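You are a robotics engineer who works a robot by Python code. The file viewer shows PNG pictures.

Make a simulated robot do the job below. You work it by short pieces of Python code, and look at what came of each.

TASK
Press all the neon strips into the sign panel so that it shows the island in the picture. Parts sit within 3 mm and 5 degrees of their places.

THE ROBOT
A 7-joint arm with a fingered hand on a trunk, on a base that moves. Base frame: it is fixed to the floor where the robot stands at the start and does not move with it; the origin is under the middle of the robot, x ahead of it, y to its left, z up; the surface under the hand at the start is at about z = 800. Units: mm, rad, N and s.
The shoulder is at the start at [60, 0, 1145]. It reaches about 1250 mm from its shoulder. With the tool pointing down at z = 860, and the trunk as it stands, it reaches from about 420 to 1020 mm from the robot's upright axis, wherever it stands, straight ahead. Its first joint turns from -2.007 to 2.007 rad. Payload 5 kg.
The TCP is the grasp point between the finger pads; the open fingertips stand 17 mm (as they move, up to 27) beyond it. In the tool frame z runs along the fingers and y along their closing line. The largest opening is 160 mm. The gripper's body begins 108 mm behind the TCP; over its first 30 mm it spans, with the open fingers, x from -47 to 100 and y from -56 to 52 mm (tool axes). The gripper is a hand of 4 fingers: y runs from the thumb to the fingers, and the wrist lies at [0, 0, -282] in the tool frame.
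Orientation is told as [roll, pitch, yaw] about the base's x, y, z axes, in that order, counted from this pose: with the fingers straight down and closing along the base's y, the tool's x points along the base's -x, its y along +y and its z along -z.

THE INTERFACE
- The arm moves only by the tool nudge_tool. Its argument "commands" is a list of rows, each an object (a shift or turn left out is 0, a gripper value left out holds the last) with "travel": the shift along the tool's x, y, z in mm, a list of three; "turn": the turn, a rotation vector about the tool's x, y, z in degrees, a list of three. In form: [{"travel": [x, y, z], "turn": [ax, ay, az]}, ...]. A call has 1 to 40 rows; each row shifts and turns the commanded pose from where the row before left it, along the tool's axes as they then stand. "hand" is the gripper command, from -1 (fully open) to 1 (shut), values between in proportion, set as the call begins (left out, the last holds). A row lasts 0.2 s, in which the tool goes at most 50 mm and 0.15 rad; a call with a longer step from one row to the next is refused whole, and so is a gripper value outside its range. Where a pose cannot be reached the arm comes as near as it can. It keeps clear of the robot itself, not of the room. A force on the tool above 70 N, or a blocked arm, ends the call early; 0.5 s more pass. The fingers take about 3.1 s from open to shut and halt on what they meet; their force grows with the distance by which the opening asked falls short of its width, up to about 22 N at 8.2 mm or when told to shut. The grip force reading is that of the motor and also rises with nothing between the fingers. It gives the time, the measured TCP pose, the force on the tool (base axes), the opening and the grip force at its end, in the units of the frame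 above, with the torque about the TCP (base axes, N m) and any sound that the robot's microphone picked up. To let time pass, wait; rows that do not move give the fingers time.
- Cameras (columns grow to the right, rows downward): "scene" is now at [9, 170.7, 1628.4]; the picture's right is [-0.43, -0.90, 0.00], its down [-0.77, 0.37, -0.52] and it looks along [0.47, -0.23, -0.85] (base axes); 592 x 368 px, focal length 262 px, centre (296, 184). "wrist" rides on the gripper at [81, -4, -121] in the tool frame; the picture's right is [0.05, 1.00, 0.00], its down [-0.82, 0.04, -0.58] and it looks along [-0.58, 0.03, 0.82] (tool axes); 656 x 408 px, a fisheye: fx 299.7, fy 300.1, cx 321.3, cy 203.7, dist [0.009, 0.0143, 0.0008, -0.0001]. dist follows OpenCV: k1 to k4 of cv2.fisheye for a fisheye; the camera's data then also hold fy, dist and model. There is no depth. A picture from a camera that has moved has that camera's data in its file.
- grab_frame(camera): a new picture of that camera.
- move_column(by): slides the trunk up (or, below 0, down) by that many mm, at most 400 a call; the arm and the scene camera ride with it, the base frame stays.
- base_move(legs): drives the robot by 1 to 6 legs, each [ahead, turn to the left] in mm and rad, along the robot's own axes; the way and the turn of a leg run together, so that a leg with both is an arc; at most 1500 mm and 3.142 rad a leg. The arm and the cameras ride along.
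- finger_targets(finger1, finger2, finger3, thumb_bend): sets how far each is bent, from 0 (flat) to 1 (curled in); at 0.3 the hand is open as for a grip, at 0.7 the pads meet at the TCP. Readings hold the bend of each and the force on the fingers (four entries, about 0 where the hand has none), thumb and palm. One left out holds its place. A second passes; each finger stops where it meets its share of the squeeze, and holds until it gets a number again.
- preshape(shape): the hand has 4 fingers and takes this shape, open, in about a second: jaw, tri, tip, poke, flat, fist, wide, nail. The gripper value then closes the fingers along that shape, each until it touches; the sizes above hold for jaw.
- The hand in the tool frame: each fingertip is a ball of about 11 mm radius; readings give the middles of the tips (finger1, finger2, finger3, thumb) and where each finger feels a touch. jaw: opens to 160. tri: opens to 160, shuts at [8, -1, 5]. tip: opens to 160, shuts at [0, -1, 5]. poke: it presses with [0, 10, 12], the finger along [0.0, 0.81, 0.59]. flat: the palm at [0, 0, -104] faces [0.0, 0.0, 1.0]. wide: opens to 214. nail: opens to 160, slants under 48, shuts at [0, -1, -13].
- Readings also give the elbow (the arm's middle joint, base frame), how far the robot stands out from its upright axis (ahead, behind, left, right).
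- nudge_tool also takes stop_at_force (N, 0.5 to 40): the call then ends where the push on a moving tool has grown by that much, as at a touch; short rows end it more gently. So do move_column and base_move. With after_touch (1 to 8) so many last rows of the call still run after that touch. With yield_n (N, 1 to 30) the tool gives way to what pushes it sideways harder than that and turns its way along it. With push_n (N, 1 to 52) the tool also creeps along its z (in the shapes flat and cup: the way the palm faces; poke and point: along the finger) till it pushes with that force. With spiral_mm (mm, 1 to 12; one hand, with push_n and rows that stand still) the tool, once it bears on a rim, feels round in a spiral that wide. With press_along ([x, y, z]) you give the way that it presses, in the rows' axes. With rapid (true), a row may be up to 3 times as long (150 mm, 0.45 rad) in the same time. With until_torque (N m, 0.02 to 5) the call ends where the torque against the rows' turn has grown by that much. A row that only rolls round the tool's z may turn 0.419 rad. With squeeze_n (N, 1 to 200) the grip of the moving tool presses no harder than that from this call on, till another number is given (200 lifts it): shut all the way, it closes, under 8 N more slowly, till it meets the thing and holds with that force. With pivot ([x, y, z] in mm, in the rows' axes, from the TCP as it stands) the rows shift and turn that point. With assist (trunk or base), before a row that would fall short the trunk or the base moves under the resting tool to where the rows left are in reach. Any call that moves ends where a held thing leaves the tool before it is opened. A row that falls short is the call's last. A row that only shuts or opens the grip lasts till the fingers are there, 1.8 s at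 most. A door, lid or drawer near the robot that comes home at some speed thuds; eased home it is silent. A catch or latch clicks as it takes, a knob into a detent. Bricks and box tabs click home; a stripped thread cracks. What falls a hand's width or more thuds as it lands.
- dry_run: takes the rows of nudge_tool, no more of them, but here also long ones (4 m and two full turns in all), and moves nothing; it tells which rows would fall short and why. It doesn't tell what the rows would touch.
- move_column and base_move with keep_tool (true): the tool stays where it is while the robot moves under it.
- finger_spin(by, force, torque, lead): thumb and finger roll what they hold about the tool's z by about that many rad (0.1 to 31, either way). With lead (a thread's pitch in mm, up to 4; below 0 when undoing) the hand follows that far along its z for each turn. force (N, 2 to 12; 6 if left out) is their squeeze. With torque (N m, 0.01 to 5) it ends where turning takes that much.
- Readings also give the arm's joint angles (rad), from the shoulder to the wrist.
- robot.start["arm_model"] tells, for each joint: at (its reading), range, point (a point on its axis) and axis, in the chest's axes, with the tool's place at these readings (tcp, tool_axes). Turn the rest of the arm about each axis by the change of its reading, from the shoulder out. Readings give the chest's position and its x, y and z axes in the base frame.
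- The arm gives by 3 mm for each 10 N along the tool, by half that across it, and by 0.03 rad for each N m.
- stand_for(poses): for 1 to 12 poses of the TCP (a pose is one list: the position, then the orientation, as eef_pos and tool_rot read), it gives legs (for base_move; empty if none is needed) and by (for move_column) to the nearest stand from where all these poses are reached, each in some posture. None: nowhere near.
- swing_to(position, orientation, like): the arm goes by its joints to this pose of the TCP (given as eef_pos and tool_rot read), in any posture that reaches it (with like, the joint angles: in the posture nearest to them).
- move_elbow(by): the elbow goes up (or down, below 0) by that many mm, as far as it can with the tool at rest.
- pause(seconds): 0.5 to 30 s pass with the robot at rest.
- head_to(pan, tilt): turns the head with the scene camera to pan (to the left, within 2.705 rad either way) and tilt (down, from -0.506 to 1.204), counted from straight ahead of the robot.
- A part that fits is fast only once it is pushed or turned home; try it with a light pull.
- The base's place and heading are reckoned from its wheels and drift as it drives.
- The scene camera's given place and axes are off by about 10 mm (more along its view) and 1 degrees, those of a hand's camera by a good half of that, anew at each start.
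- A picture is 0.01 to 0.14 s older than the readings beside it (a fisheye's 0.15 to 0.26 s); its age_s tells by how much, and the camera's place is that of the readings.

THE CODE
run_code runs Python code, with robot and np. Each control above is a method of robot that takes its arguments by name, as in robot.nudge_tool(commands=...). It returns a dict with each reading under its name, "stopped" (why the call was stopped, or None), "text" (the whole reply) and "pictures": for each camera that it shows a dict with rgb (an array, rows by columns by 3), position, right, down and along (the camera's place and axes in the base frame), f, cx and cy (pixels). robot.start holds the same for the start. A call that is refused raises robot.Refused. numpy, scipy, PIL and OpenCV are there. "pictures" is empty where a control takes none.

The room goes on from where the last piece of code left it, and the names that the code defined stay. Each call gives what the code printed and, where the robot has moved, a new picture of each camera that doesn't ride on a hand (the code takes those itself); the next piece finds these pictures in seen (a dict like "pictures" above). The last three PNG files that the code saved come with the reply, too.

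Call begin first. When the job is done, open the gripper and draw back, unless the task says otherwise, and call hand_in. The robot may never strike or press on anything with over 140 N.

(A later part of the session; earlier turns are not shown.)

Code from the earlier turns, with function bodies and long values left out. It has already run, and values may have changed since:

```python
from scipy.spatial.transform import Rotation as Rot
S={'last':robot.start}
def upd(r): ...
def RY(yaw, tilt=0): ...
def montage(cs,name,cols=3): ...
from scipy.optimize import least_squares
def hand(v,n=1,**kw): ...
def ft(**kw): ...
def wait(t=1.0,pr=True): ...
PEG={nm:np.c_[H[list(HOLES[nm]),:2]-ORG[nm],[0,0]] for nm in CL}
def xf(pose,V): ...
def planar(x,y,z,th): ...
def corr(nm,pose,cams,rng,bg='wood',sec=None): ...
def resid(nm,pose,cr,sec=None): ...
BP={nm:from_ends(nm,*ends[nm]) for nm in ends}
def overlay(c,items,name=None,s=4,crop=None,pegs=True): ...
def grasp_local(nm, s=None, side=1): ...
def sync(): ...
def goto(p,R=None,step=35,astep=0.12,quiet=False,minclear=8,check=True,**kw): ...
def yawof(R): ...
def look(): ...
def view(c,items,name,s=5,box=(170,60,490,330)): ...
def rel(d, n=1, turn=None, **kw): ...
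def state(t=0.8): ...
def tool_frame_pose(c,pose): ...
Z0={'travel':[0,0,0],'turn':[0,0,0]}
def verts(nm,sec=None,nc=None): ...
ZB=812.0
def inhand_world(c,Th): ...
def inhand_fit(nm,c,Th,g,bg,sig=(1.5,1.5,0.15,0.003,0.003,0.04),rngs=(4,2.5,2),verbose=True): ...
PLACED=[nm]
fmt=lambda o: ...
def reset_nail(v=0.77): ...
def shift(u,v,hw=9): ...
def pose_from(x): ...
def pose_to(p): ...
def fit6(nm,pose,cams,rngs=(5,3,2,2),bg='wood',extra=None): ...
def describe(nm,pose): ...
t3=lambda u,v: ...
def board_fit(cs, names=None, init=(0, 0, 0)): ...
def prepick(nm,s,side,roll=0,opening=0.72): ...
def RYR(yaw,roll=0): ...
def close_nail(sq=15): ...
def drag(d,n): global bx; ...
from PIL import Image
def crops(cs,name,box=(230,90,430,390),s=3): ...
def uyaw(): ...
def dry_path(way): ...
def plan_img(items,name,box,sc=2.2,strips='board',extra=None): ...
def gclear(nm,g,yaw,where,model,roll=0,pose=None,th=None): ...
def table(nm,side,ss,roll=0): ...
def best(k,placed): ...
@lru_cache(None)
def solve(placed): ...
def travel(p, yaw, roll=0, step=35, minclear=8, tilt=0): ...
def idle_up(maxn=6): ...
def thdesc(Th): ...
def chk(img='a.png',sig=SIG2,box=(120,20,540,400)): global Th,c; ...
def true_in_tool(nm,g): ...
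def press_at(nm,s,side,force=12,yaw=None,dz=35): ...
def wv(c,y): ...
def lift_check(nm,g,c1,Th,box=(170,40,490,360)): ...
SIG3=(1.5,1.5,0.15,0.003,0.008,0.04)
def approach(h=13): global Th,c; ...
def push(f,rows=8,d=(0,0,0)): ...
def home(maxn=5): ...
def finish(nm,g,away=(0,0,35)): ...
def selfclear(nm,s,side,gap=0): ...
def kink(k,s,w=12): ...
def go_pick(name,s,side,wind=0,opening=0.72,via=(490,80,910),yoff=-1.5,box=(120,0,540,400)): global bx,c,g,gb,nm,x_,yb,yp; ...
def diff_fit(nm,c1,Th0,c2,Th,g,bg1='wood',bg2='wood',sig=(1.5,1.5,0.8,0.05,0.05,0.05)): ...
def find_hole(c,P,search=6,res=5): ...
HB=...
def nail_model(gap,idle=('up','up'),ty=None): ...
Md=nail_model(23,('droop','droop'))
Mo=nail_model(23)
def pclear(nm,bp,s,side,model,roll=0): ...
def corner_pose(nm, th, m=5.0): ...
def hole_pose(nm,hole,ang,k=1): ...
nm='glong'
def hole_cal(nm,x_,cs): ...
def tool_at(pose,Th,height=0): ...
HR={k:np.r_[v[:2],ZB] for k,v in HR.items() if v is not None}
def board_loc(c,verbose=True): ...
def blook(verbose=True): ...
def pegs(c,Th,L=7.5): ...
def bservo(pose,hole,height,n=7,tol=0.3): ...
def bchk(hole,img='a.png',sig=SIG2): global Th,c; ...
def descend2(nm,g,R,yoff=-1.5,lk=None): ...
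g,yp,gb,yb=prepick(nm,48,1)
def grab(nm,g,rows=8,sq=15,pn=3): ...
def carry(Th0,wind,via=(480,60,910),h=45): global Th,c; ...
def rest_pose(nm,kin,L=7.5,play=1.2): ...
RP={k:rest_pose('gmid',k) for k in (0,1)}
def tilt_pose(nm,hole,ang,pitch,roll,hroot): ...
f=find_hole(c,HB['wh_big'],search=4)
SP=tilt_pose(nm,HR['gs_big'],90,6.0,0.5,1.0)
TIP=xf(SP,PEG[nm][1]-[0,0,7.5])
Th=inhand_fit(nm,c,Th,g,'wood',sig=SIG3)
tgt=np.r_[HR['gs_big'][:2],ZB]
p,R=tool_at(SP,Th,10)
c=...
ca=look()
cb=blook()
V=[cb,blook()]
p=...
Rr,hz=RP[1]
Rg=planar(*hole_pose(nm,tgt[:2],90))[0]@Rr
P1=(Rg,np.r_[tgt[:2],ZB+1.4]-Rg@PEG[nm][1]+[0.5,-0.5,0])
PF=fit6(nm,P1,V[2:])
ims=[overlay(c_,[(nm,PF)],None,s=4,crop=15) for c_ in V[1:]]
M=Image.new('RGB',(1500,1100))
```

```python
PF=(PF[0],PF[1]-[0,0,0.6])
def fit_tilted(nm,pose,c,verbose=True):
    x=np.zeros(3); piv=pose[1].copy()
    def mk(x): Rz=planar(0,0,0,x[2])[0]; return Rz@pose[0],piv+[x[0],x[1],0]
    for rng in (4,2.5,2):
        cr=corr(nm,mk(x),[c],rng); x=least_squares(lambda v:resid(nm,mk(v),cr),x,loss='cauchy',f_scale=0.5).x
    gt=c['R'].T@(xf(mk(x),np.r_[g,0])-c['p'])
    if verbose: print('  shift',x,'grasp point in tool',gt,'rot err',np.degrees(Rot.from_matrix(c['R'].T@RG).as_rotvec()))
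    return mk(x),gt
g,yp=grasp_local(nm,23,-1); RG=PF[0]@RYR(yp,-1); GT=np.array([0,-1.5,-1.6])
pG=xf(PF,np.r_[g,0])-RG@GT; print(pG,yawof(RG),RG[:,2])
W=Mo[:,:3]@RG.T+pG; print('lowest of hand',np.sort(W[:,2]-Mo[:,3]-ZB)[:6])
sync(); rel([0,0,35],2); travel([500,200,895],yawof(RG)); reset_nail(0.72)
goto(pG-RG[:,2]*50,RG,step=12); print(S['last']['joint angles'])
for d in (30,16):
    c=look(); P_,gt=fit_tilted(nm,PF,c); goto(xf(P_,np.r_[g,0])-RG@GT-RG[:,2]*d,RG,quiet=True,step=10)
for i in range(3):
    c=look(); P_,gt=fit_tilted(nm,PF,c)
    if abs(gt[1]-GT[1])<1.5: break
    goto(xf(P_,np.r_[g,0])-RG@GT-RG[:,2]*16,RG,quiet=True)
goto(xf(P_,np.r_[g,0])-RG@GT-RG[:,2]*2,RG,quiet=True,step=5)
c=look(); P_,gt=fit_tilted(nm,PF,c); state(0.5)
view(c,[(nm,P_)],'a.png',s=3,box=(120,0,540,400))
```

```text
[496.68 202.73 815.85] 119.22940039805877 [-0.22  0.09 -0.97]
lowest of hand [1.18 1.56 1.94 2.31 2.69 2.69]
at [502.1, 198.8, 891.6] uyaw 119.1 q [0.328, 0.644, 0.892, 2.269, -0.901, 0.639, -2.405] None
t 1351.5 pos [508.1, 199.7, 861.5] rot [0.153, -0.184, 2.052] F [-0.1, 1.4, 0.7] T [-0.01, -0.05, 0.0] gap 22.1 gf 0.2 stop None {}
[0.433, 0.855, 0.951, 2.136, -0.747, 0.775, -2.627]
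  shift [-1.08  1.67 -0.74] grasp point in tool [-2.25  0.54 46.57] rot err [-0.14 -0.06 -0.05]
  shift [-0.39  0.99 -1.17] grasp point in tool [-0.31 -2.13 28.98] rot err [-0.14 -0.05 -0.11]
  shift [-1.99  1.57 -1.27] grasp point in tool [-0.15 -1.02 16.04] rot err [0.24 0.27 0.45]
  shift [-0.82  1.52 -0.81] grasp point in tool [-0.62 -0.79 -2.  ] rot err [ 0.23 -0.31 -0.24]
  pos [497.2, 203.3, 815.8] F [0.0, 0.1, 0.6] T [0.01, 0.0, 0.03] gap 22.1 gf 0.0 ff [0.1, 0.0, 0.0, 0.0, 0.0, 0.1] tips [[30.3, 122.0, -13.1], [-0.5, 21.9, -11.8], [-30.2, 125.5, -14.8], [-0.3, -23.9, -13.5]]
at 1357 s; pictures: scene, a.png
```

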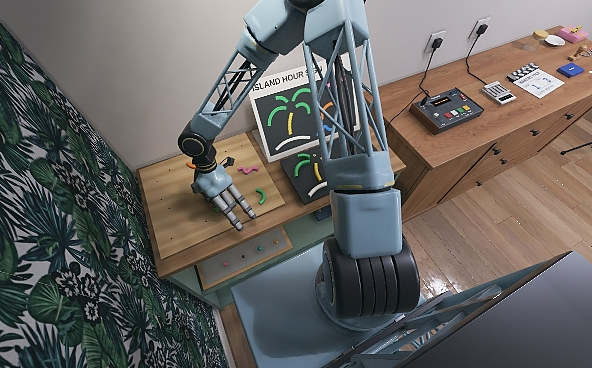

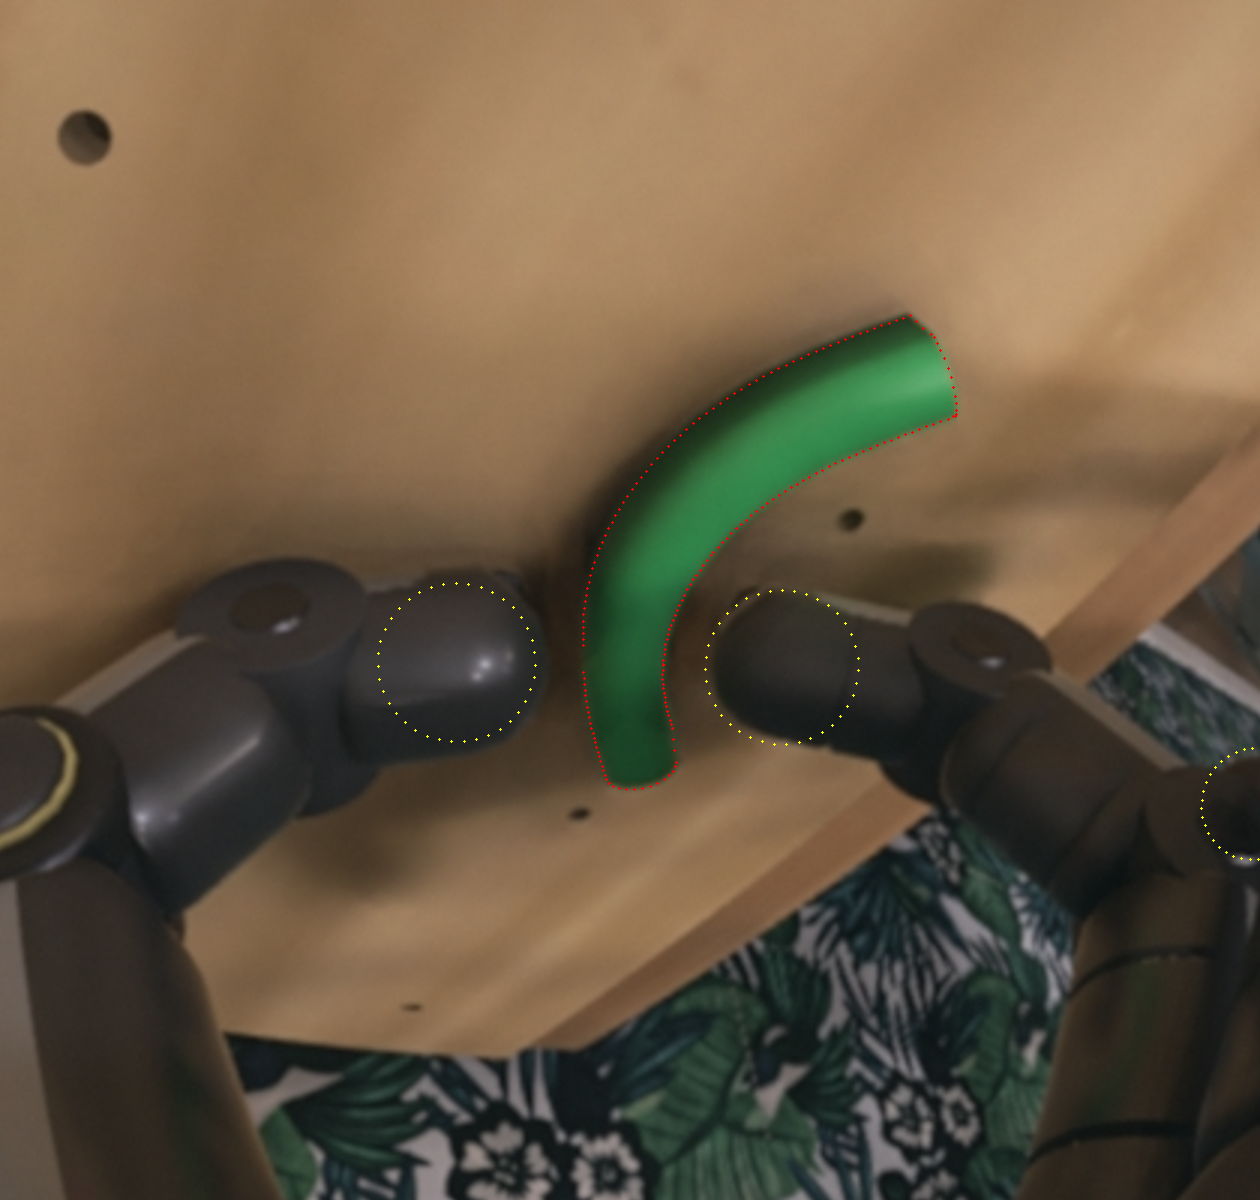

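```python
c0=c; Tpre=tool_frame_pose(c0,P_)
r=upd(robot.nudge_tool(commands=[Z0]*7,hand=1.0,squeeze_n=15))
print('  closed: gap',r['finger_gap'],'ff',r['finger forces'],'tips',r['fingertips'],'F',r['contact_force'],r['stopped'],r.get('touch'))
idle_up()
c1=look(); print(c1['p']-c0['p'],S['last']['mean force'],S['last'].get('touch'))
Th=diff_fit(nm,c0,Tpre,c1,Tpre,g); thdesc(Tpre); thdesc(Th)
view(c1,[(nm,inhand_world(c1,Th))],'a.png',s=3,box=(170,40,490,360))
```

```text
closed: gap 6.6 ff [0.1, 11.3, 0.1, 0.0, 11.0, 0.1] tips [[29.8, 107.0, -0.3], [-0.6, 12.3, -12.3], [-30.2, 94.9, 3.8], [0.0, -16.9, -15.1]] F [-0.7, -0.6, -0.8] None [None, [1.0, 3.8, -9.4], None, [0.0, -6.9, -12.6]]
idle 5 [0.11, 0.74, 0.0, 0.87] [[29.9, 111.9, -3.7], [-0.6, 12.3, -12.3], [-29.7, 125.7, -15.6], [0.0, -16.9, -15.1]] [0.0, 11.1, 0.0, 0.1, 10.9, 0.0] 11.7
[ 0.01  0.   -0.  ] [0.03, 0.4, 0.03] [None, [0.5, 4.2, -9.9], None, [0.5, -7.2, -11.7]]
  diff n 141 mad 0.18 shift [ 0.1  -1.11 -0.63] turn [ 0.03 -0.57  0.11] +- [0.47 0.38 0.21] grow 0.03
  strip up in tool [-0.01 -0.02  1.  ] g [-0.62 -0.79 -2.  ]
  strip up in tool [-0.02 -0.02  1.  ] g [-0.6  -1.91 -2.63]
at 1367 s; pictures: scene, a.png
```

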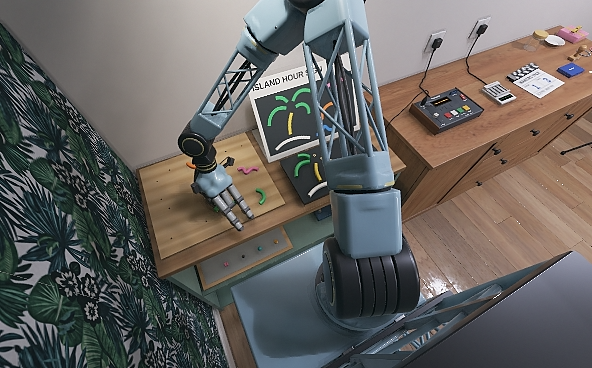

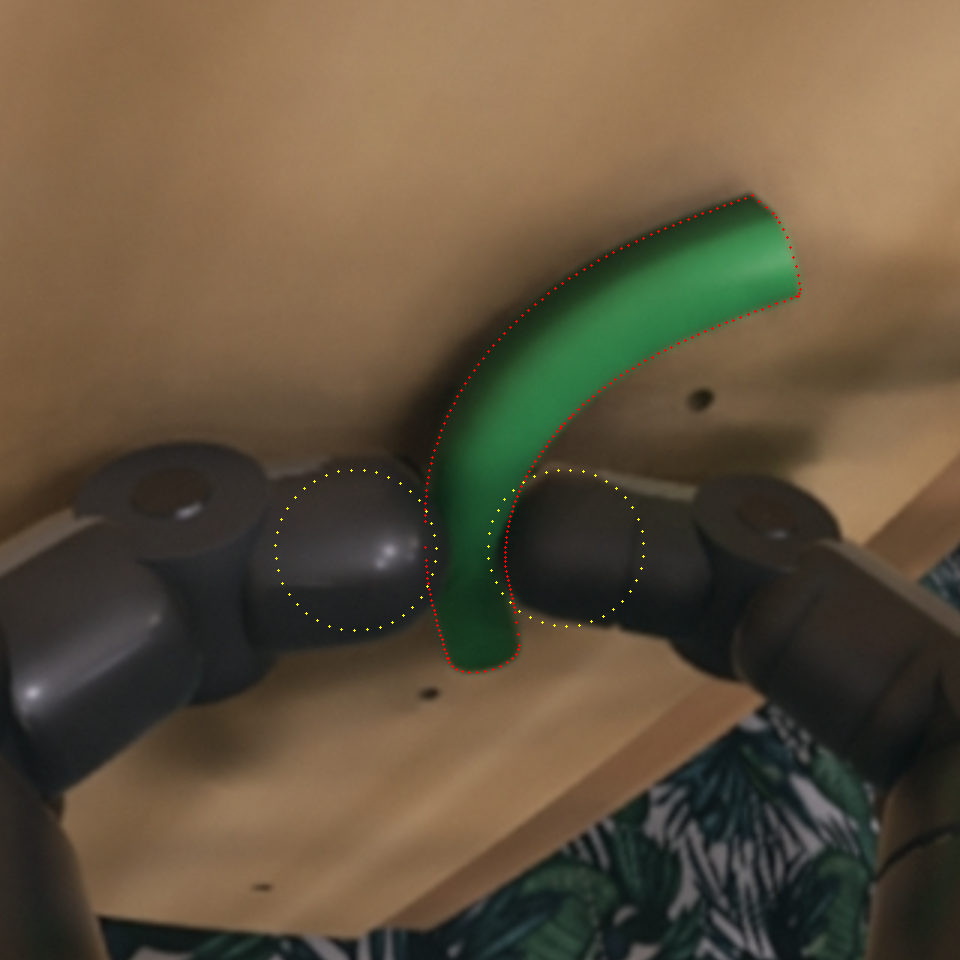

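```python
Th0=Th
sync(); r=rel(-S['cmd'][1][:,2]*22,5); print(r['stopped'],r['contact_force'],r['finger forces'])
def idle_up2(maxn=10):
    for i in range(maxn):
        if max(S['last']['bend'][0],S['last']['bend'][2])<0.015: break
        upd(robot.nudge_tool(commands=[Z0],squeeze_n=[40,25,60][i%3]))
        r=upd(robot.finger_targets(finger1=0.0,finger3=0.0)); print(r['bend'],r['finger forces'])
idle_up2()
c2=look(); Th=diff_fit(nm,c0,Tpre,c2,Th,g); thdesc(Th)
view(c2,[(nm,inhand_world(c2,Th))],'a.png',s=3,box=(170,40,490,360))
```

```text
None [-0.1, 0.5, -0.1] [0.0, 11.1, 0.1, 0.1, 11.2, 0.0]
[0.11, 0.74, 0.0, 0.87] [0.0, 11.2, 0.0, 0.0, 11.1, 0.0]
[0.11, 0.74, 0.0, 0.87] [0.1, 11.1, 0.0, 0.0, 11.1, 0.0]
[0.11, 0.74, 0.0, 0.87] [0.0, 11.0, 0.0, 0.0, 11.1, 0.1]
[0.11, 0.74, 0.0, 0.87] [0.0, 11.2, 0.0, 0.0, 11.1, 0.0]
[0.11, 0.74, 0.0, 0.87] [0.1, 11.2, 0.0, 0.1, 11.1, 0.1]
[0.11, 0.74, 0.0, 0.87] [0.0, 11.2, 0.0, 0.1, 11.0, 0.0]
[0.11, 0.74, 0.0, 0.87] [0.0, 11.1, 0.1, 0.0, 11.1, 0.0]
[0.11, 0.74, 0.0, 0.87] [0.1, 11.1, 0.0, 0.1, 11.1, 0.0]
[0.11, 0.74, 0.0, 0.87] [0.0, 11.1, 0.0, 0.0, 11.1, 0.0]
[0.11, 0.74, 0.0, 0.87] [0.1, 11.0, 0.0, 0.1, 11.1, 0.0]
  diff n 139 mad 0.25 shift [-0.15 -0.73  0.36] turn [-2.73 -0.26 -1.6 ] +- [0.63 0.58 0.29] grow 0.55
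  strip up in tool [-0.01  0.02  1.  ] g [-0.81 -1.15 -1.64]
at 1381 s; pictures: scene, a.png
```

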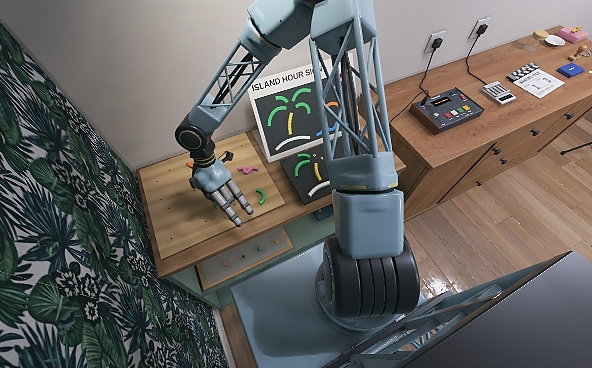

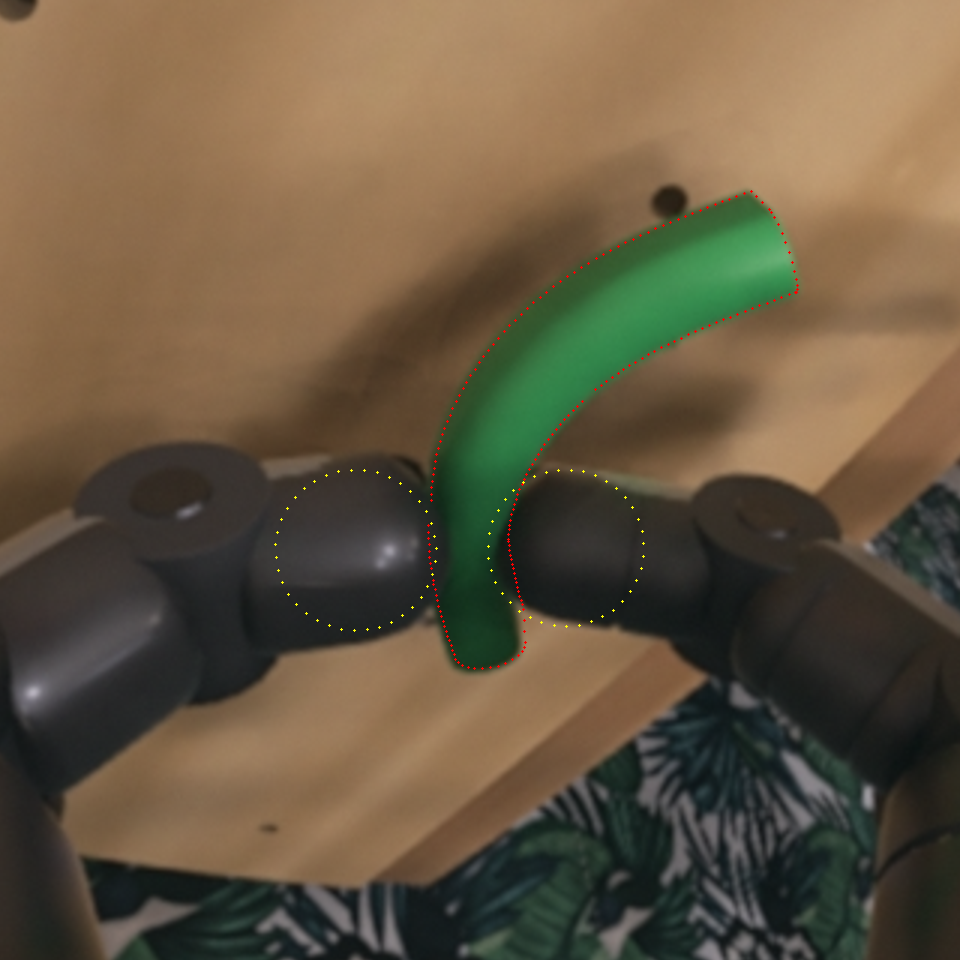

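```python
sync(); rel([0,0,45],3); goto([495,190,900],RY(110),step=15)
r=ft(finger1=0.0); r=wait(2.0)
if r['bend'][0]>0.02:
    r=ft(finger1=0.25); r=wait(2.0); r=ft(finger1=0.0); r=wait(2.0); r=wait(2.0)
```

```text
t 1383.8 pos [494.7, 190.4, 902.4] rot [-0.003, -0.006, 1.922] F [0.9, -0.3, 0.5] T [0.05, 0.05, -0.01] gap 118.0 gf 11.5 stop None {}
{'finger1': 0.0} gap 118.0 [[30.2, 112.2, -5.5], [-0.6, 12.3, -12.3], [-29.7, 125.7, -15.6], [0.0, -16.9, -15.1]] [0.11, 0.74, 0.0, 0.87] [0.1, 11.1, 0.0, 0.1, 11.0, 0.0] 10.6
  gap 118.0 [[30.2, 112.2, -5.5], [-0.6, 12.3, -12.3], [-29.7, 125.7, -15.6], [0.0, -16.9, -15.1]] [0.11, 0.74, 0.0, 0.87] [0.1, 11.1, 0.1, 0.0, 10.9, 0.1] 10.8
{'finger1': 0.25} gap 113.3 [[29.5, 107.5, -1.1], [-0.6, 12.3, -12.3], [-29.7, 125.7, -15.6], [0.0, -16.9, -15.1]] [0.15, 0.74, 0.0, 0.87] [0.1, 11.1, 0.1, 0.1, 11.1, 0.0] 11.3
  gap 112.9 [[29.5, 107.5, -1.1], [-0.6, 12.3, -12.3], [-29.7, 125.7, -15.6], [0.0, -16.9, -15.1]] [0.15, 0.74, 0.0, 0.87] [0.0, 11.1, 0.0, 0.0, 11.1, 0.0] 11.1
{'finger1': 0.0} gap 117.3 [[29.9, 111.4, -4.5], [-0.6, 12.3, -12.3], [-29.7, 125.7, -15.6], [0.0, -16.9, -15.1]] [0.11, 0.74, 0.0, 0.87] [0.0, 11.0, 0.0, 0.1, 11.0, 0.0] 11.3
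  gap 117.7 [[29.9, 111.4, -4.5], [-0.6, 12.3, -12.3], [-29.7, 125.7, -15.6], [0.0, -16.9, -15.1]] [0.11, 0.74, 0.0, 0.87] [0.0, 11.1, 0.1, 0.1, 10.9, 0.0] 11.0
  gap 118.2 [[29.9, 111.4, -4.5], [-0.6, 12.3, -12.3], [-29.7, 125.7, -15.6], [0.0, -16.9, -15.1]] [0.11, 0.74, 0.0, 0.87] [0.1, 11.1, 0.0, 0.1, 11.1, 0.1] 11.0
at 1394 s; pictures: scene
```

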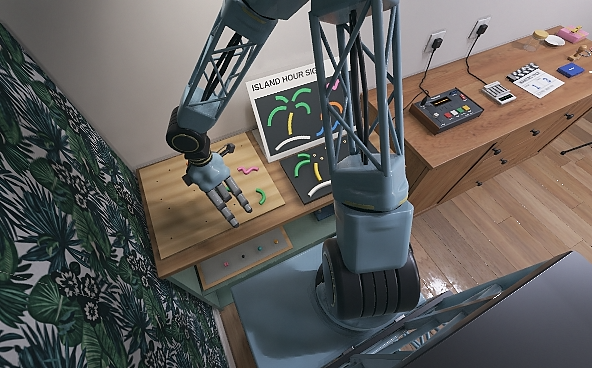

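```python
R=RYR(110,12); T=np.array(S['last']['fingertips']); f1=R@T[0]; f3=R@T[2]; pk=xf(Th,PEG[nm]-[0,0,8])@R.T; sv=xf(Th,verts(nm)).reshape(-1,3)@R.T
print('f1',f1,'f3',f3,'pegs',pk,'strip min z',sv[:,2].min())
p=np.array([436-f1[0],250,ZB+10.5-f1[2]]); print(p,p+f1,p+f3)
goto(p+[0,0,25],R,step=15); goto(p+[0,0,2],R,step=6)
for i in range(6):
    r=rel([0,0,-2.5],2); r=upd(robot.pause(seconds=0.6)); print(r['eef_pos'],r['mean force'],r['bend'],r['fingertips'][0],r['finger forces'])
    if r['bend'][0]<0.015 or r['mean force'][2]>7 or r['eef_pos'][2]+pk[:,2].min()<ZB+5: break
rel([0,0,30],3); r=wait(1.0)
```

```text
f1 [-93.05 -65.69 -18.76] f3 [-128.74  -15.25  -10.88] pegs [[ -4.94  13.73  -6.27]
 [-10.06 -46.22 -11.68]] strip min z -5.728490535285486
[529.05 250.   841.26] [436.   184.31 822.5 ] [400.3  234.75 830.38]
t 1396.1 pos [526.2, 250.4, 866.8] rot [-0.205, -0.002, 1.918] F [0.2, -1.2, -0.1] T [0.05, 0.02, 0.02] gap 118.3 gf 10.2 stop None {}
t 1397.4 pos [527.6, 252.3, 844.4] rot [-0.205, 0.0, 1.918] F [-0.2, 0.2, -0.6] T [0.04, -0.02, 0.01] gap 118.1 gf 11.0 stop None {}
[528.5, 249.9, 843.1] [-0.16, -0.07, -0.33] [0.11, 0.74, 0.0, 0.87] [29.3, 113.0, -5.0] [0.0, 11.0, 0.1, 0.0, 10.8, 0.1]
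[527.5, 250.3, 839.7] [-0.08, 0.2, 0.16] [0.1, 0.74, 0.0, 0.87] [29.3, 113.0, -5.0] [0.4, 11.1, 0.0, 0.0, 10.8, 0.0]
[526.5, 251.1, 837.3] [0.74, 0.25, 1.3] [0.06, 0.74, 0.0, 0.87] [30.6, 117.7, -8.9] [1.1, 11.0, 0.1, 0.1, 10.8, 0.0]
[527.6, 251.5, 835.0] [1.03, 1.25, 4.77] [0.06, 0.74, 0.0, 0.87] [30.6, 117.7, -8.9] [4.9, 11.0, 0.1, 0.0, 10.9, 0.0]
[525.5, 251.2, 830.9] [3.25, 1.25, 9.52] [0.06, 0.74, 0.0, 0.87] [30.6, 117.7, -8.9] [10.0, 11.1, 0.0, 0.1, 11.0, 0.0]
  gap 126.5 [[29.9, 121.6, -11.7], [-0.6, 12.3, -12.3], [-29.7, 125.7, -15.6], [0.0, -16.9, -15.1]] [0.03, 0.74, 0.0, 0.87] [0.0, 11.0, 0.1, 0.1, 10.9, 0.1] 11.0
at 1406 s; pictures: scene
```

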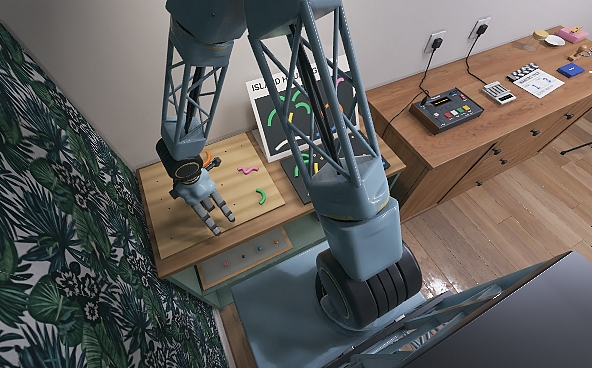

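```python
r=ft(finger1=0.0,finger3=0.0)
sync(); goto([520,220,900],RY(110),step=15)
c3=look(); T_=diff_fit(nm,c0,Tpre,c3,Th,g); thdesc(T_)
T_=inhand_fit(nm,c3,Th0,g,'wood',sig=(1.5,1.5,0.5,0.015,0.015,0.04)); thdesc(T_)
carry(T_,-360)
```

```text
{'finger1': 0.0, 'finger3': 0.0} gap 126.6 [[29.9, 121.6, -11.7], [-0.6, 12.3, -12.3], [-29.7, 125.7, -15.6], [0.0, -16.9, -15.1]] [0.03, 0.74, 0.0, 0.87] [0.0, 11.0, 0.1, 0.0, 10.9, 0.0] 10.9
t 1408.7 pos [522.5, 220.6, 901.6] rot [0.003, 0.0, 1.92] F [-0.5, 0.6, 0.0] T [0.02, 0.02, 0.0] gap 126.8 gf 10.9 stop None {}
  diff n 136 mad 0.23 shift [ 0.5  -1.18 -1.02] turn [-3.29  0.15 -2.15] +- [0.67 0.57 0.25] grow 0.20
  strip up in tool [-0.    0.03  1.  ] g [-0.11 -1.51 -3.02]
  in hand: n 144 mad 0.16 shift [ 0.22 -0.13  0.29] turn [ 0.1   1.35 -1.08] grow 0.09
  strip up in tool [ 0.01 -0.03  1.  ] g [-0.2  -2.05 -2.33]
[ 560.49 -205.42  867.26] -232.66014180513173 [-0.02 -0.01 -1.  ] {'left': np.float64(587.2513312900087), 'back': np.float64(170.6577852357252), 'card': np.float64(13.29547639916634)}
at [479.9, 59.8, 907.5] uyaw 110.0 q [0.648, 0.513, 0.899, 2.407, -0.817, 0.553, -2.569] None
at [477.1, 59.7, 908.3] uyaw -232.4 q [-0.691, 0.41, -0.618, 2.412, 0.555, 0.456, 2.093] None
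at [517.0, -205.0, 904.5] uyaw -232.3 q [-0.087, 0.522, -0.599, 2.222, 0.564, 0.553, 1.543] None
t 1429.2 pos [557.2, -205.3, 864.2] rot [0.022, -0.007, 2.229] F [0.0, 0.4, 0.6] T [0.0, 0.02, -0.01] gap 128.4 gf 10.8 stop None {}
  rings [5, 6, 7, 10, 15] rms 0.09 corr [0.61 0.34 0.51] [-0.02  0.01  0.01]
  in hand: n 140 mad 0.19 shift [ 0.13 -0.2   0.03] turn [-0.01  0.24  0.15] grow 0.73
  strip up in tool [ 0.01 -0.03  1.  ] g [-0.04 -2.25 -2.3 ]
[-0.072, 0.641, -0.548, 2.128, 0.609, 0.546, 1.559] [[30.1, 123.3, -12.5], [-0.6, 12.3, -12.3], [-29.7, 125.7, -15.6], [0.0, -16.9, -15.1]]
at 1430 s; pictures: scene, a.png
```

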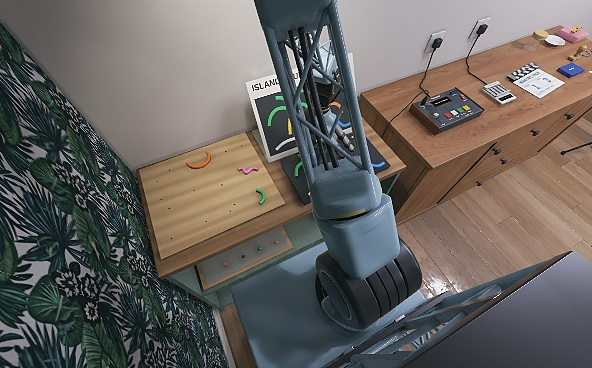

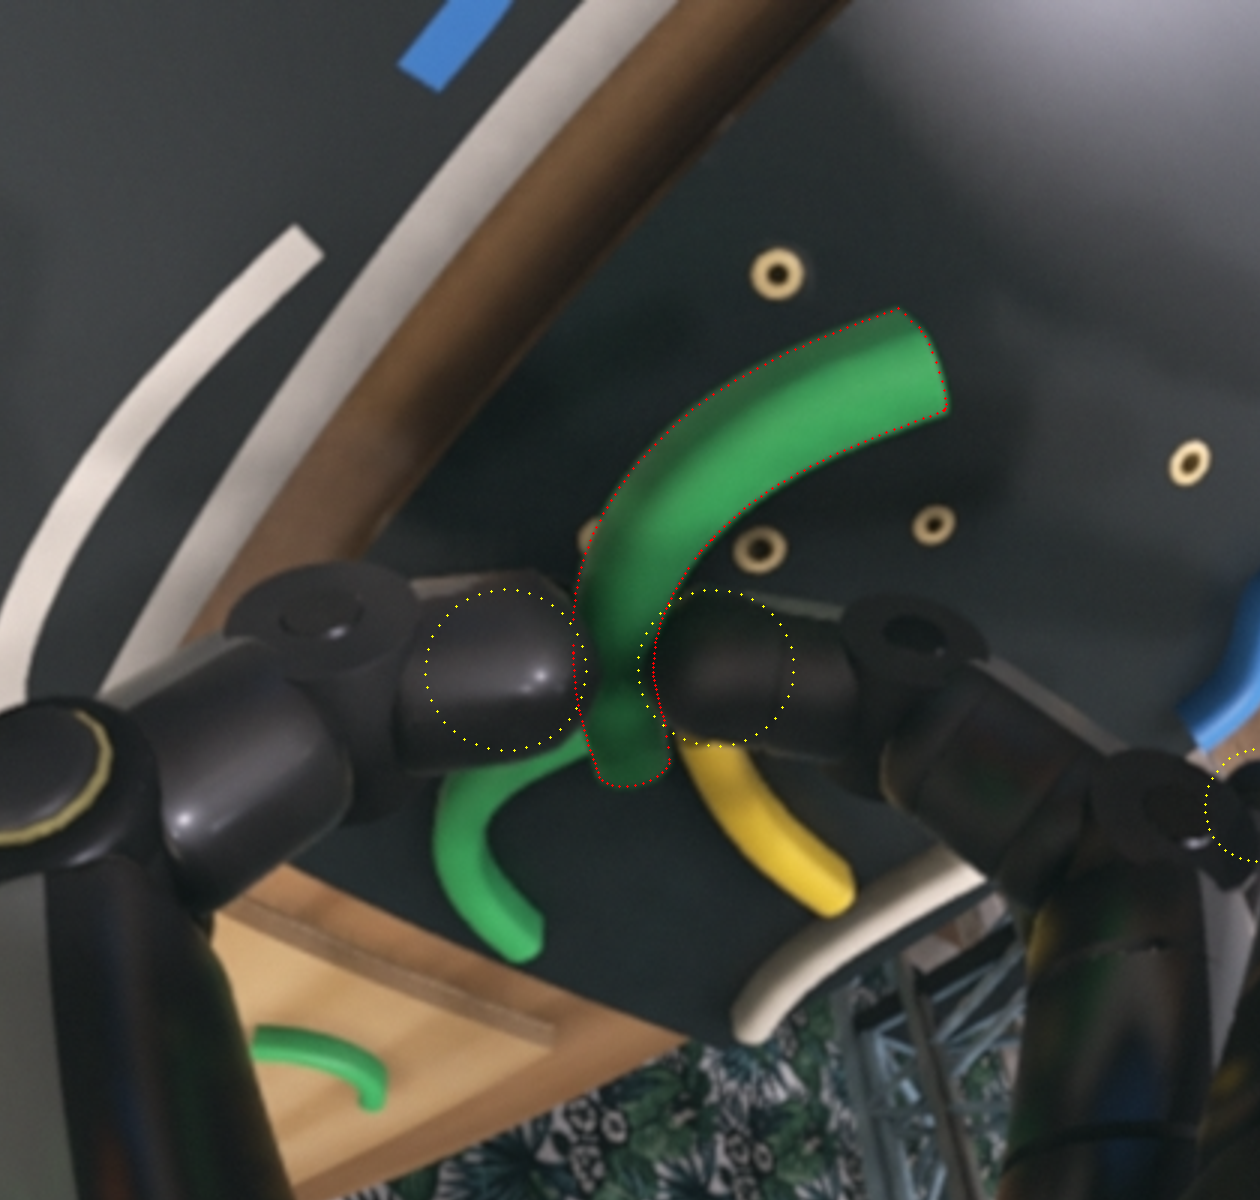

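```python
approach()
F,h_=push(3,7); e=chk(sig=SIG3,box=(120,0,540,400))
```

```text
rings [5, 6, 7, 15] rms 0.09 corr [-0.18 -0.31 -0.12] [-0.   -0.02  0.11]
  in hand: n 135 mad 0.19 shift [-0.02  0.01  0.02] turn [ 0.    0.11 -0.02] grow 0.67
  strip up in tool [ 0.01 -0.03  1.  ] g [-0.04 -2.24 -2.28]
  servo 0 peg err [-0.42 -1.22 -0.68 -1.27] h 23.4 ang [-0.25  0.28 -0.25]
  servo 1 peg err [0.68 0.93 0.93 0.98] h 12.6 ang [0.24 0.05 0.24]
  servo 2 peg err [ 0.39 -0.22  0.26 -0.24] h 13.8 ang [-0.18 -0.02 -0.13]
  servo 3 peg err [1.71 0.09 1.6  0.07] h 13.3 ang [-0.21 -0.01 -0.11]
  servo 4 peg err [-0.97 -0.88 -1.07 -0.9 ] h 11.9 ang [ 0.28 -0.26 -0.1 ]
  servo 5 peg err [-0.11  0.94  0.34  1.03] h 12.8 ang [-0.2  -0.01  0.43]
[-0.042, 0.693, -0.508, 2.115, 0.642, 0.51, 1.534] [[29.3, 123.9, -14.6], [-0.6, 12.3, -12.3], [-29.7, 125.7, -15.6], [0.0, -16.9, -15.1]]
  pos [560.8, -206.2, 829.7] F [-0.1, -0.5, -0.4] T [0.0, 0.03, -0.01] gap 128.5 gf 10.6 ff [0.1, 10.7, 0.1, 0.0, 10.6, 0.0] tips [[29.3, 123.9, -14.6], [-0.6, 12.3, -12.3], [-29.7, 125.7, -15.6], [0.0, -16.9, -15.1]]
  push 3 None mean [0.03, -0.01, -0.17] []
  in hand: n 146 mad 0.22 shift [0.01 0.04 0.  ] turn [-0.   -0.    0.03] grow 0.61
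  strip up in tool [ 0.01 -0.03  1.  ] g [-0.03 -2.19 -2.28]
  peg err [0.09 0.71 0.47 0.79] h [6.45 6.63] tcp [ 560.43 -204.58  828.79]
at 1440 s; pictures: scene, a.png
```

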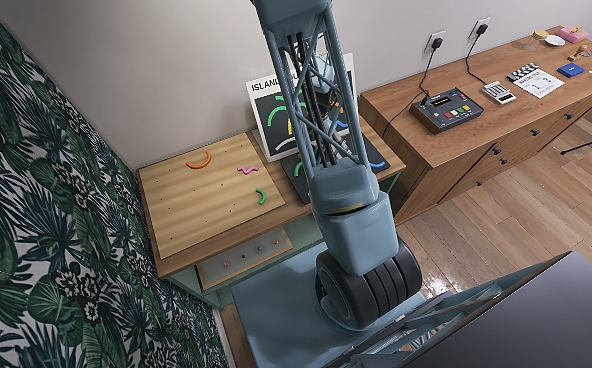

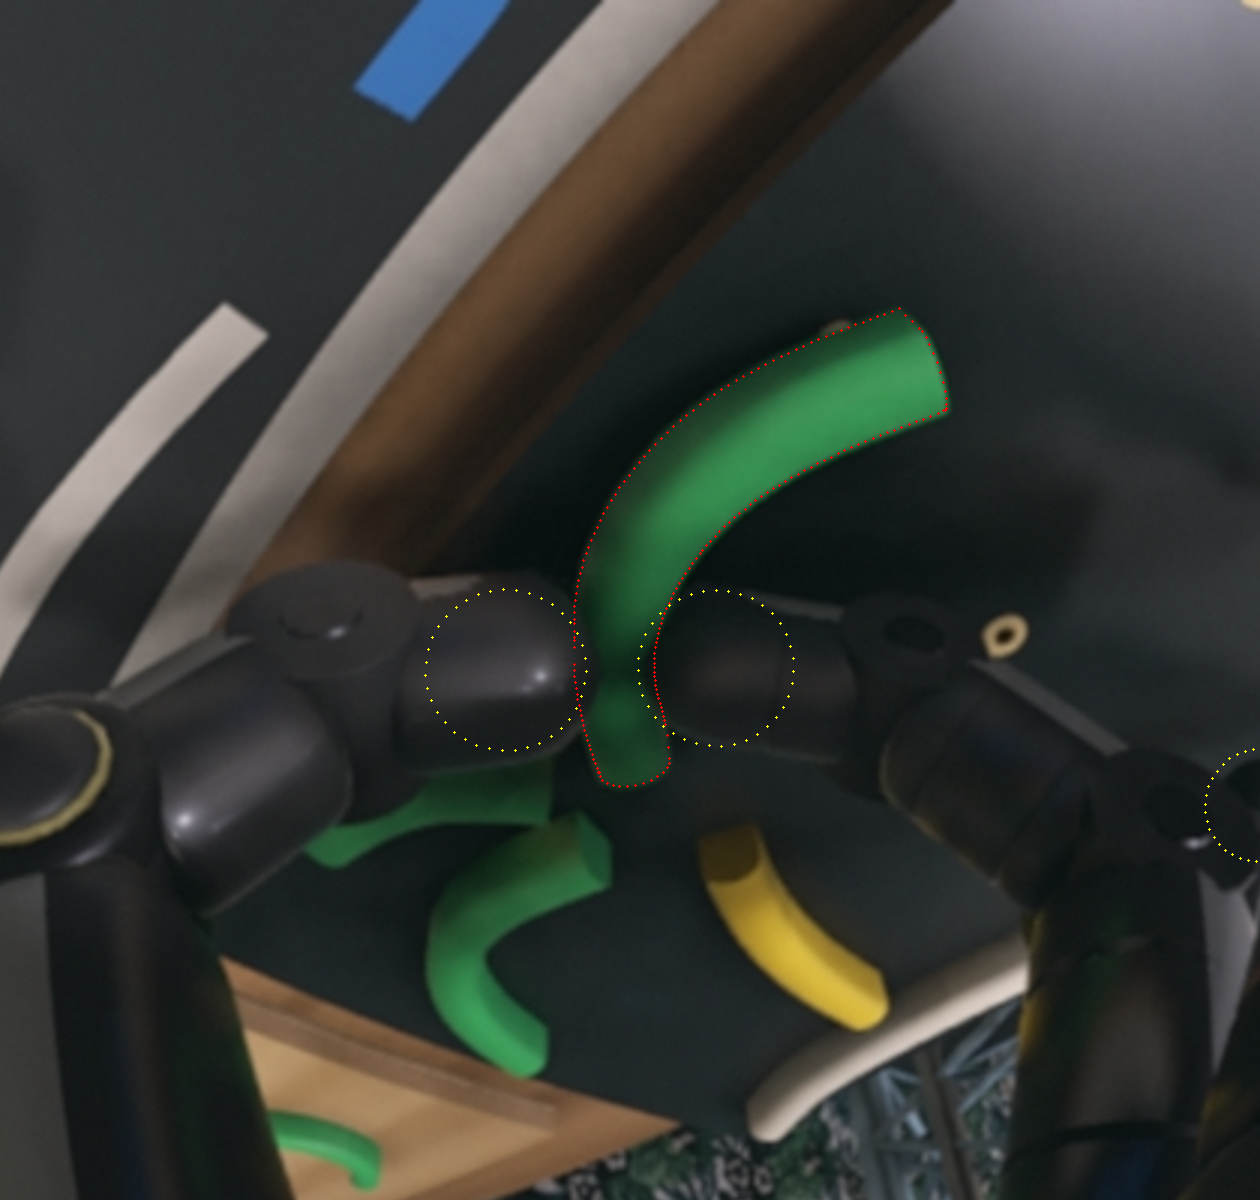

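```python
F,h_=push(3,5,np.r_[-e[:,:2].mean(0)*0.7,0]); e=chk(sig=SIG3,box=(120,0,540,400))
if not h_ and e[:,2].max()+8<4.8: print(home(3)); e=chk(sig=SIG3,box=(120,0,540,400)); print(S['last'].get('touch'))
```

```text
pos [560.4, -205.5, 825.0] F [0.0, -0.7, -1.0] T [0.03, 0.0, -0.01] gap 128.5 gf 10.7 ff [0.0, 10.8, 0.1, 0.0, 10.8, 0.0] tips [[29.3, 123.9, -14.6], [-0.6, 12.3, -12.3], [-29.7, 125.7, -15.6], [0.0, -16.9, -15.1]]
  push 3 None mean [0.18, 0.37, -0.41] []
  in hand: n 137 mad 0.18 shift [ 0.02 -0.06  0.01] turn [0.01 0.13 0.05] grow 0.57
  strip up in tool [ 0.01 -0.03  1.  ] g [ 0.01 -2.26 -2.27]
  peg err [-0.15 -0.15  0.23 -0.07] h [2.32 2.67] tcp [ 560.11 -205.44  824.73]
  pos [560.4, -204.9, 822.2] F [-0.8, 0.5, 3.7] T [-0.02, -0.05, 0.03] gap 128.5 gf 12.6 ff [0.0, 12.6, 0.0, 0.0, 12.9, 0.0] tips [[29.3, 123.9, -14.6], [-0.6, 12.3, -12.3], [-29.7, 125.7, -15.6], [0.0, -16.9, -15.1]]
  push 4 None mean [-0.4, 0.79, 4.15] ['heard: snap']
  in hand: n 138 mad 0.17 shift [-0.13  0.19  0.02] turn [0.02 0.29 0.5 ] grow 0.72
  strip up in tool [ 0.02 -0.03  1.  ] g [-0.08 -2.07 -2.25]
  peg err [-0.08  0.24 -0.29  0.21] h [-0.4   0.09] tcp [ 560.25 -205.08  822.07]
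True
  in hand: n 132 mad 0.20 shift [-0.01  0.02  0.01] turn [ 0.04  0.13 -0.1 ] grow 0.73
  strip up in tool [ 0.02 -0.03  1.  ] g [-0.07 -2.06 -2.25]
  peg err [-0.06  0.21 -0.16  0.2 ] h [-0.41  0.17] tcp [ 560.27 -205.07  822.1 ]
[None, [0.7, 4.5, -9.7], None, [1.6, -6.8, -10.5]]
at 1447 s; pictures: scene, a.png
```

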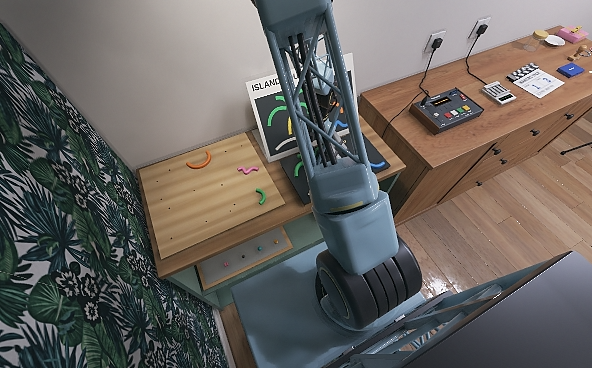

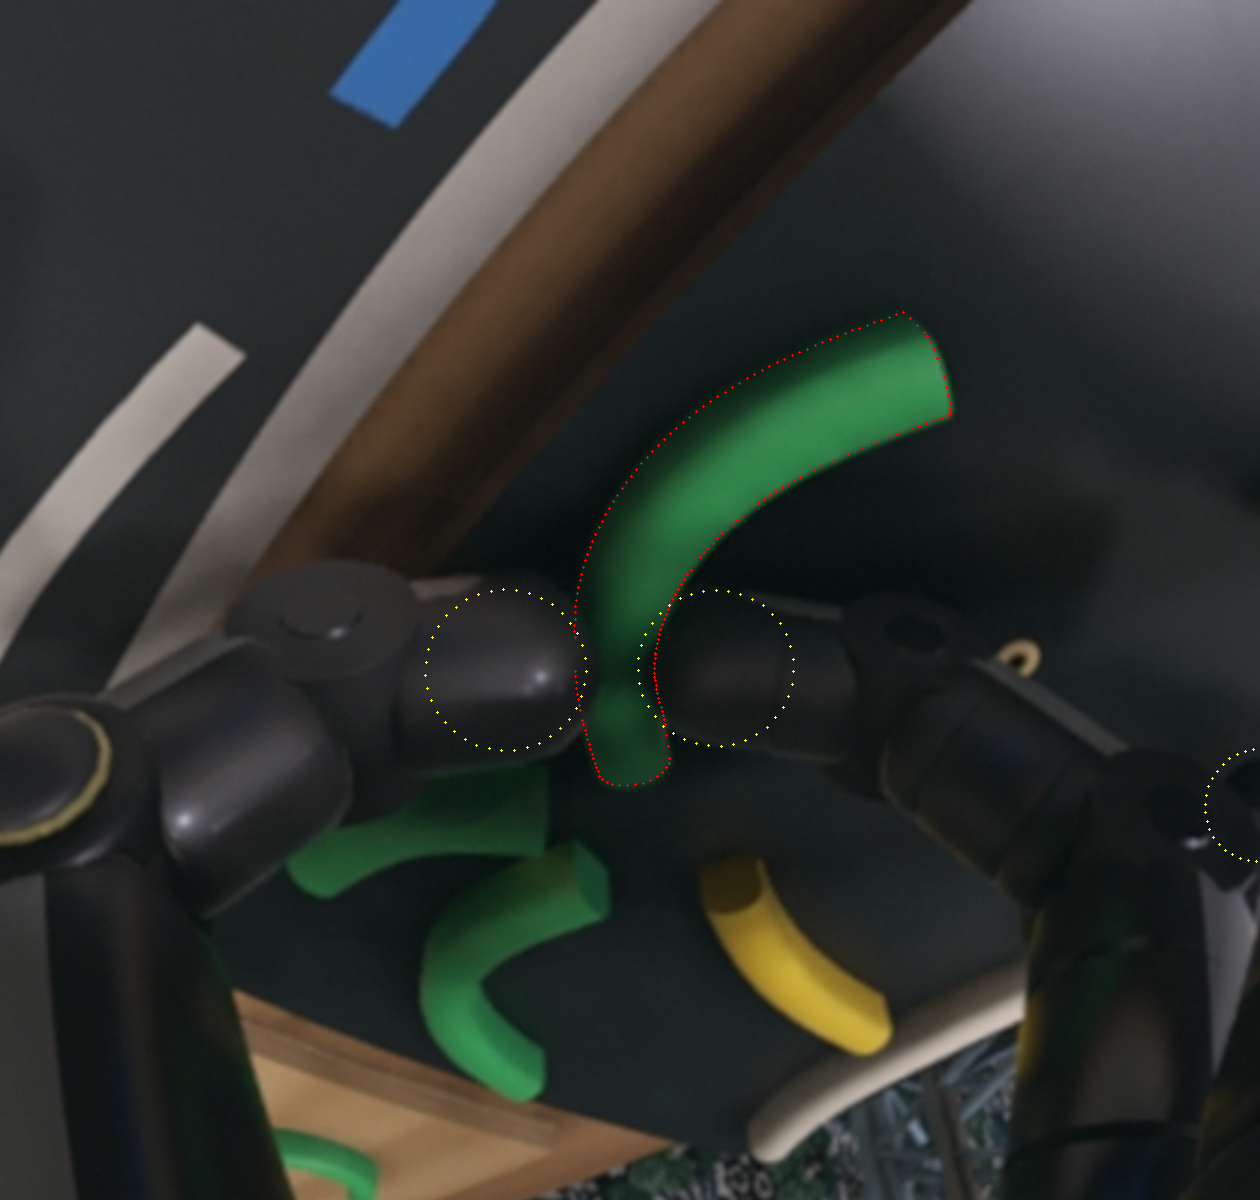

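```python
finish(nm,g,away=(-30,0,45))
def opts(k,ss,sides=(1,-1),roll=0):
    for side in sides:
        for s in ss:
            g_,y_=grasp_local(k,s,side); a=gclear(k,g_,y_,'board',Md,roll); b=gclear(k,g_,y_,'panel',Mo,roll)
            if min(a['left'],a['back'],a['card'],b['card'])<0 or min(b[j] for j in PLACED)<-3: continue
            print(k,side,s,'yp %.0f yb %.0f'%(y_,(y_+BP[k][3]+180)%360-180),'kink %.0f'%kink(k,s),'self',np.round(selfclear(k,s,side),1),'PICK',{j:int(v) for j,v in a.items() if v<12},'PLACE',{j:int(v) for j,v in b.items() if v<12})
opts('gcurl',range(14,62,4)); opts('orange',range(20,125,5)); opts('pink',range(14,84,4))
```

```text
pos [560.0, -205.1, 821.8] F [-0.8, 2.4, 10.7] T [0.05, -0.06, -0.01] gap 131.0 gf 16.5 ff [0.0, 15.2, 0.0, 0.0, 18.0, 0.0] tips [[29.8, 125.8, -16.0], [-0.2, 11.8, -12.7], [-29.7, 125.7, -15.6], [0.0, -16.9, -15.1]]
  push 11 None mean [-0.2, 1.79, 10.71] []
   pull [-0.65, 0.13, 6.53] []   pull [0.59, 1.7, 3.51] []   pull [0.93, 2.24, 1.44] []   pull [0.99, 2.53, 1.25] []   pull [1.27, 2.74, -0.83] []   pull [0.32, 0.86, -2.15] []
  strip in tool [ 0.28 -2.51 -1.95]
  pos [560.2, -205.9, 822.9] F [0.0, 0.0, -0.6] T [-0.01, 0.01, 0.02] gap 23.0 gf 0.1 ff [0.1, 0.0, 0.1, 0.0, 0.4, 0.0] tips [[30.0, 125.3, -14.2], [-0.2, 21.2, -12.3], [-29.8, 125.5, -14.9], [0.2, -25.5, -14.1]]
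  rings [5, 6, 7, 10] rms 0.04 corr [ 0.55 -0.41 -0.55] [ 0.02 -0.01  0.05]
gsmall offset [-0.17  1.04] dz 0.00 turn 1.74 n [95]
white offset [-1.91  1.6 ] dz 0.00 turn -0.04 n [164]
yellow offset [-0.94  0.86] dz 0.00 turn -0.12 n [148]
blue offset [-1.08 -0.26] dz 0.00 turn -0.06 n [401]
glong offset [-0.34  1.95] dz 0.00 turn 0.90 n [69]
gmid offset [-0.33  0.34] dz 0.00 turn -0.40 n [200]
gcurl 1 46 yp -146 yb 154 kink -13 self [0. 0.] PICK {} PLACE {'card': 2, 'pink': -6, 'gmid': 9}
gcurl 1 50 yp -156 yb 145 kink -15 self [0. 0.] PICK {} PLACE {'yellow': 10, 'pink': -1}
gcurl 1 54 yp -166 yb 135 kink -14 self [0. 0.] PICK {} PLACE {'orange': 9, 'yellow': 7, 'pink': 0}
gcurl 1 58 yp -174 yb 126 kink -11 self [0. 0.] PICK {} PLACE {'orange': -5, 'yellow': 5, 'pink': -8}
gcurl -1 50 yp 24 yb -35 kink -15 self [0. 0.] PICK {} PLACE {'white': 0, 'yellow': 2, 'glong': 10}
gcurl -1 54 yp 14 yb -45 kink -14 self [0. 0.] PICK {} PLACE {'yellow': 6, 'glong': 1}
orange 1 100 yp -128 yb 68 kink -7 self [0. 0.] PICK {} PLACE {'card': 5}
orange 1 105 yp -134 yb 62 kink -8 self [0. 0.] PICK {} PLACE {}
orange 1 110 yp -141 yb 54 kink -9 self [0. 0.] PICK {} PLACE {}
orange 1 115 yp -150 yb 46 kink -10 self [0. 0.] PICK {} PLACE {}
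orange 1 120 yp -158 yb 38 kink -9 self [0. 0.] PICK {} PLACE {}
orange -1 30 yp 146 yb -18 kink -9 self [0. 0.] PICK {'back': 4} PLACE {'blue': 0, 'gcurl': 1}
pink -1 22 yp 56 yb 22 kink -34 self [-2.7  0. ] PICK {} PLACE {'card': 9, 'blue': 1, 'orange': 0, 'gcurl': 2}
pink -1 26 yp 41 yb 7 kink -15 self [-2.3 -0.9] PICK {} PLACE {'orange': 3, 'gcurl': -2}
pink -1 30 yp 36 yb 1 kink -4 self [ 0.  -5.2] PICK {} PLACE {'orange': 9, 'gcurl': -1}
pink -1 34 yp 35 yb 1 kink 4 self [ 0.  -7.5] PICK {} PLACE {'orange': 8, 'gcurl': -2}
pink -1 38 yp 41 yb 7 kink 23 self [ 0.  -8.6] PICK {} PLACE {'blue': 9, 'orange': -1, 'gcurl': -8}
pink -1 46 yp 124 yb 89 kink 57 self [-0.  -7.8] PICK {'gcurl': -5} PLACE {'blue': 8}
pink -1 50 yp 144 yb 109 kink 15 self [ 0.  -8.4] PICK {'gcurl': -13} PLACE {}
pink -1 54 yp 148 yb 113 kink 3 self [ 0.  -6.9] PICK {'gcurl': -8} PLACE {}
pink -1 58 yp 148 yb 113 kink -2 self [ 0.  -4.3] PICK {'gcurl': -4} PLACE {}
pink -1 62 yp 145 yb 110 kink -7 self [ 0.  -0.3] PICK {'gcurl': -6} PLACE {}
pink -1 66 yp 138 yb 104 kink -14 self [0. 0.] PICK {'gcurl': -15} PLACE {}
pink -1 70 yp 126 yb 92 kink -21 self [-0.  0.] PICK {'gcurl': 1} PLACE {'card': 7}
at 1464 s; pictures: scene, a.png
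```

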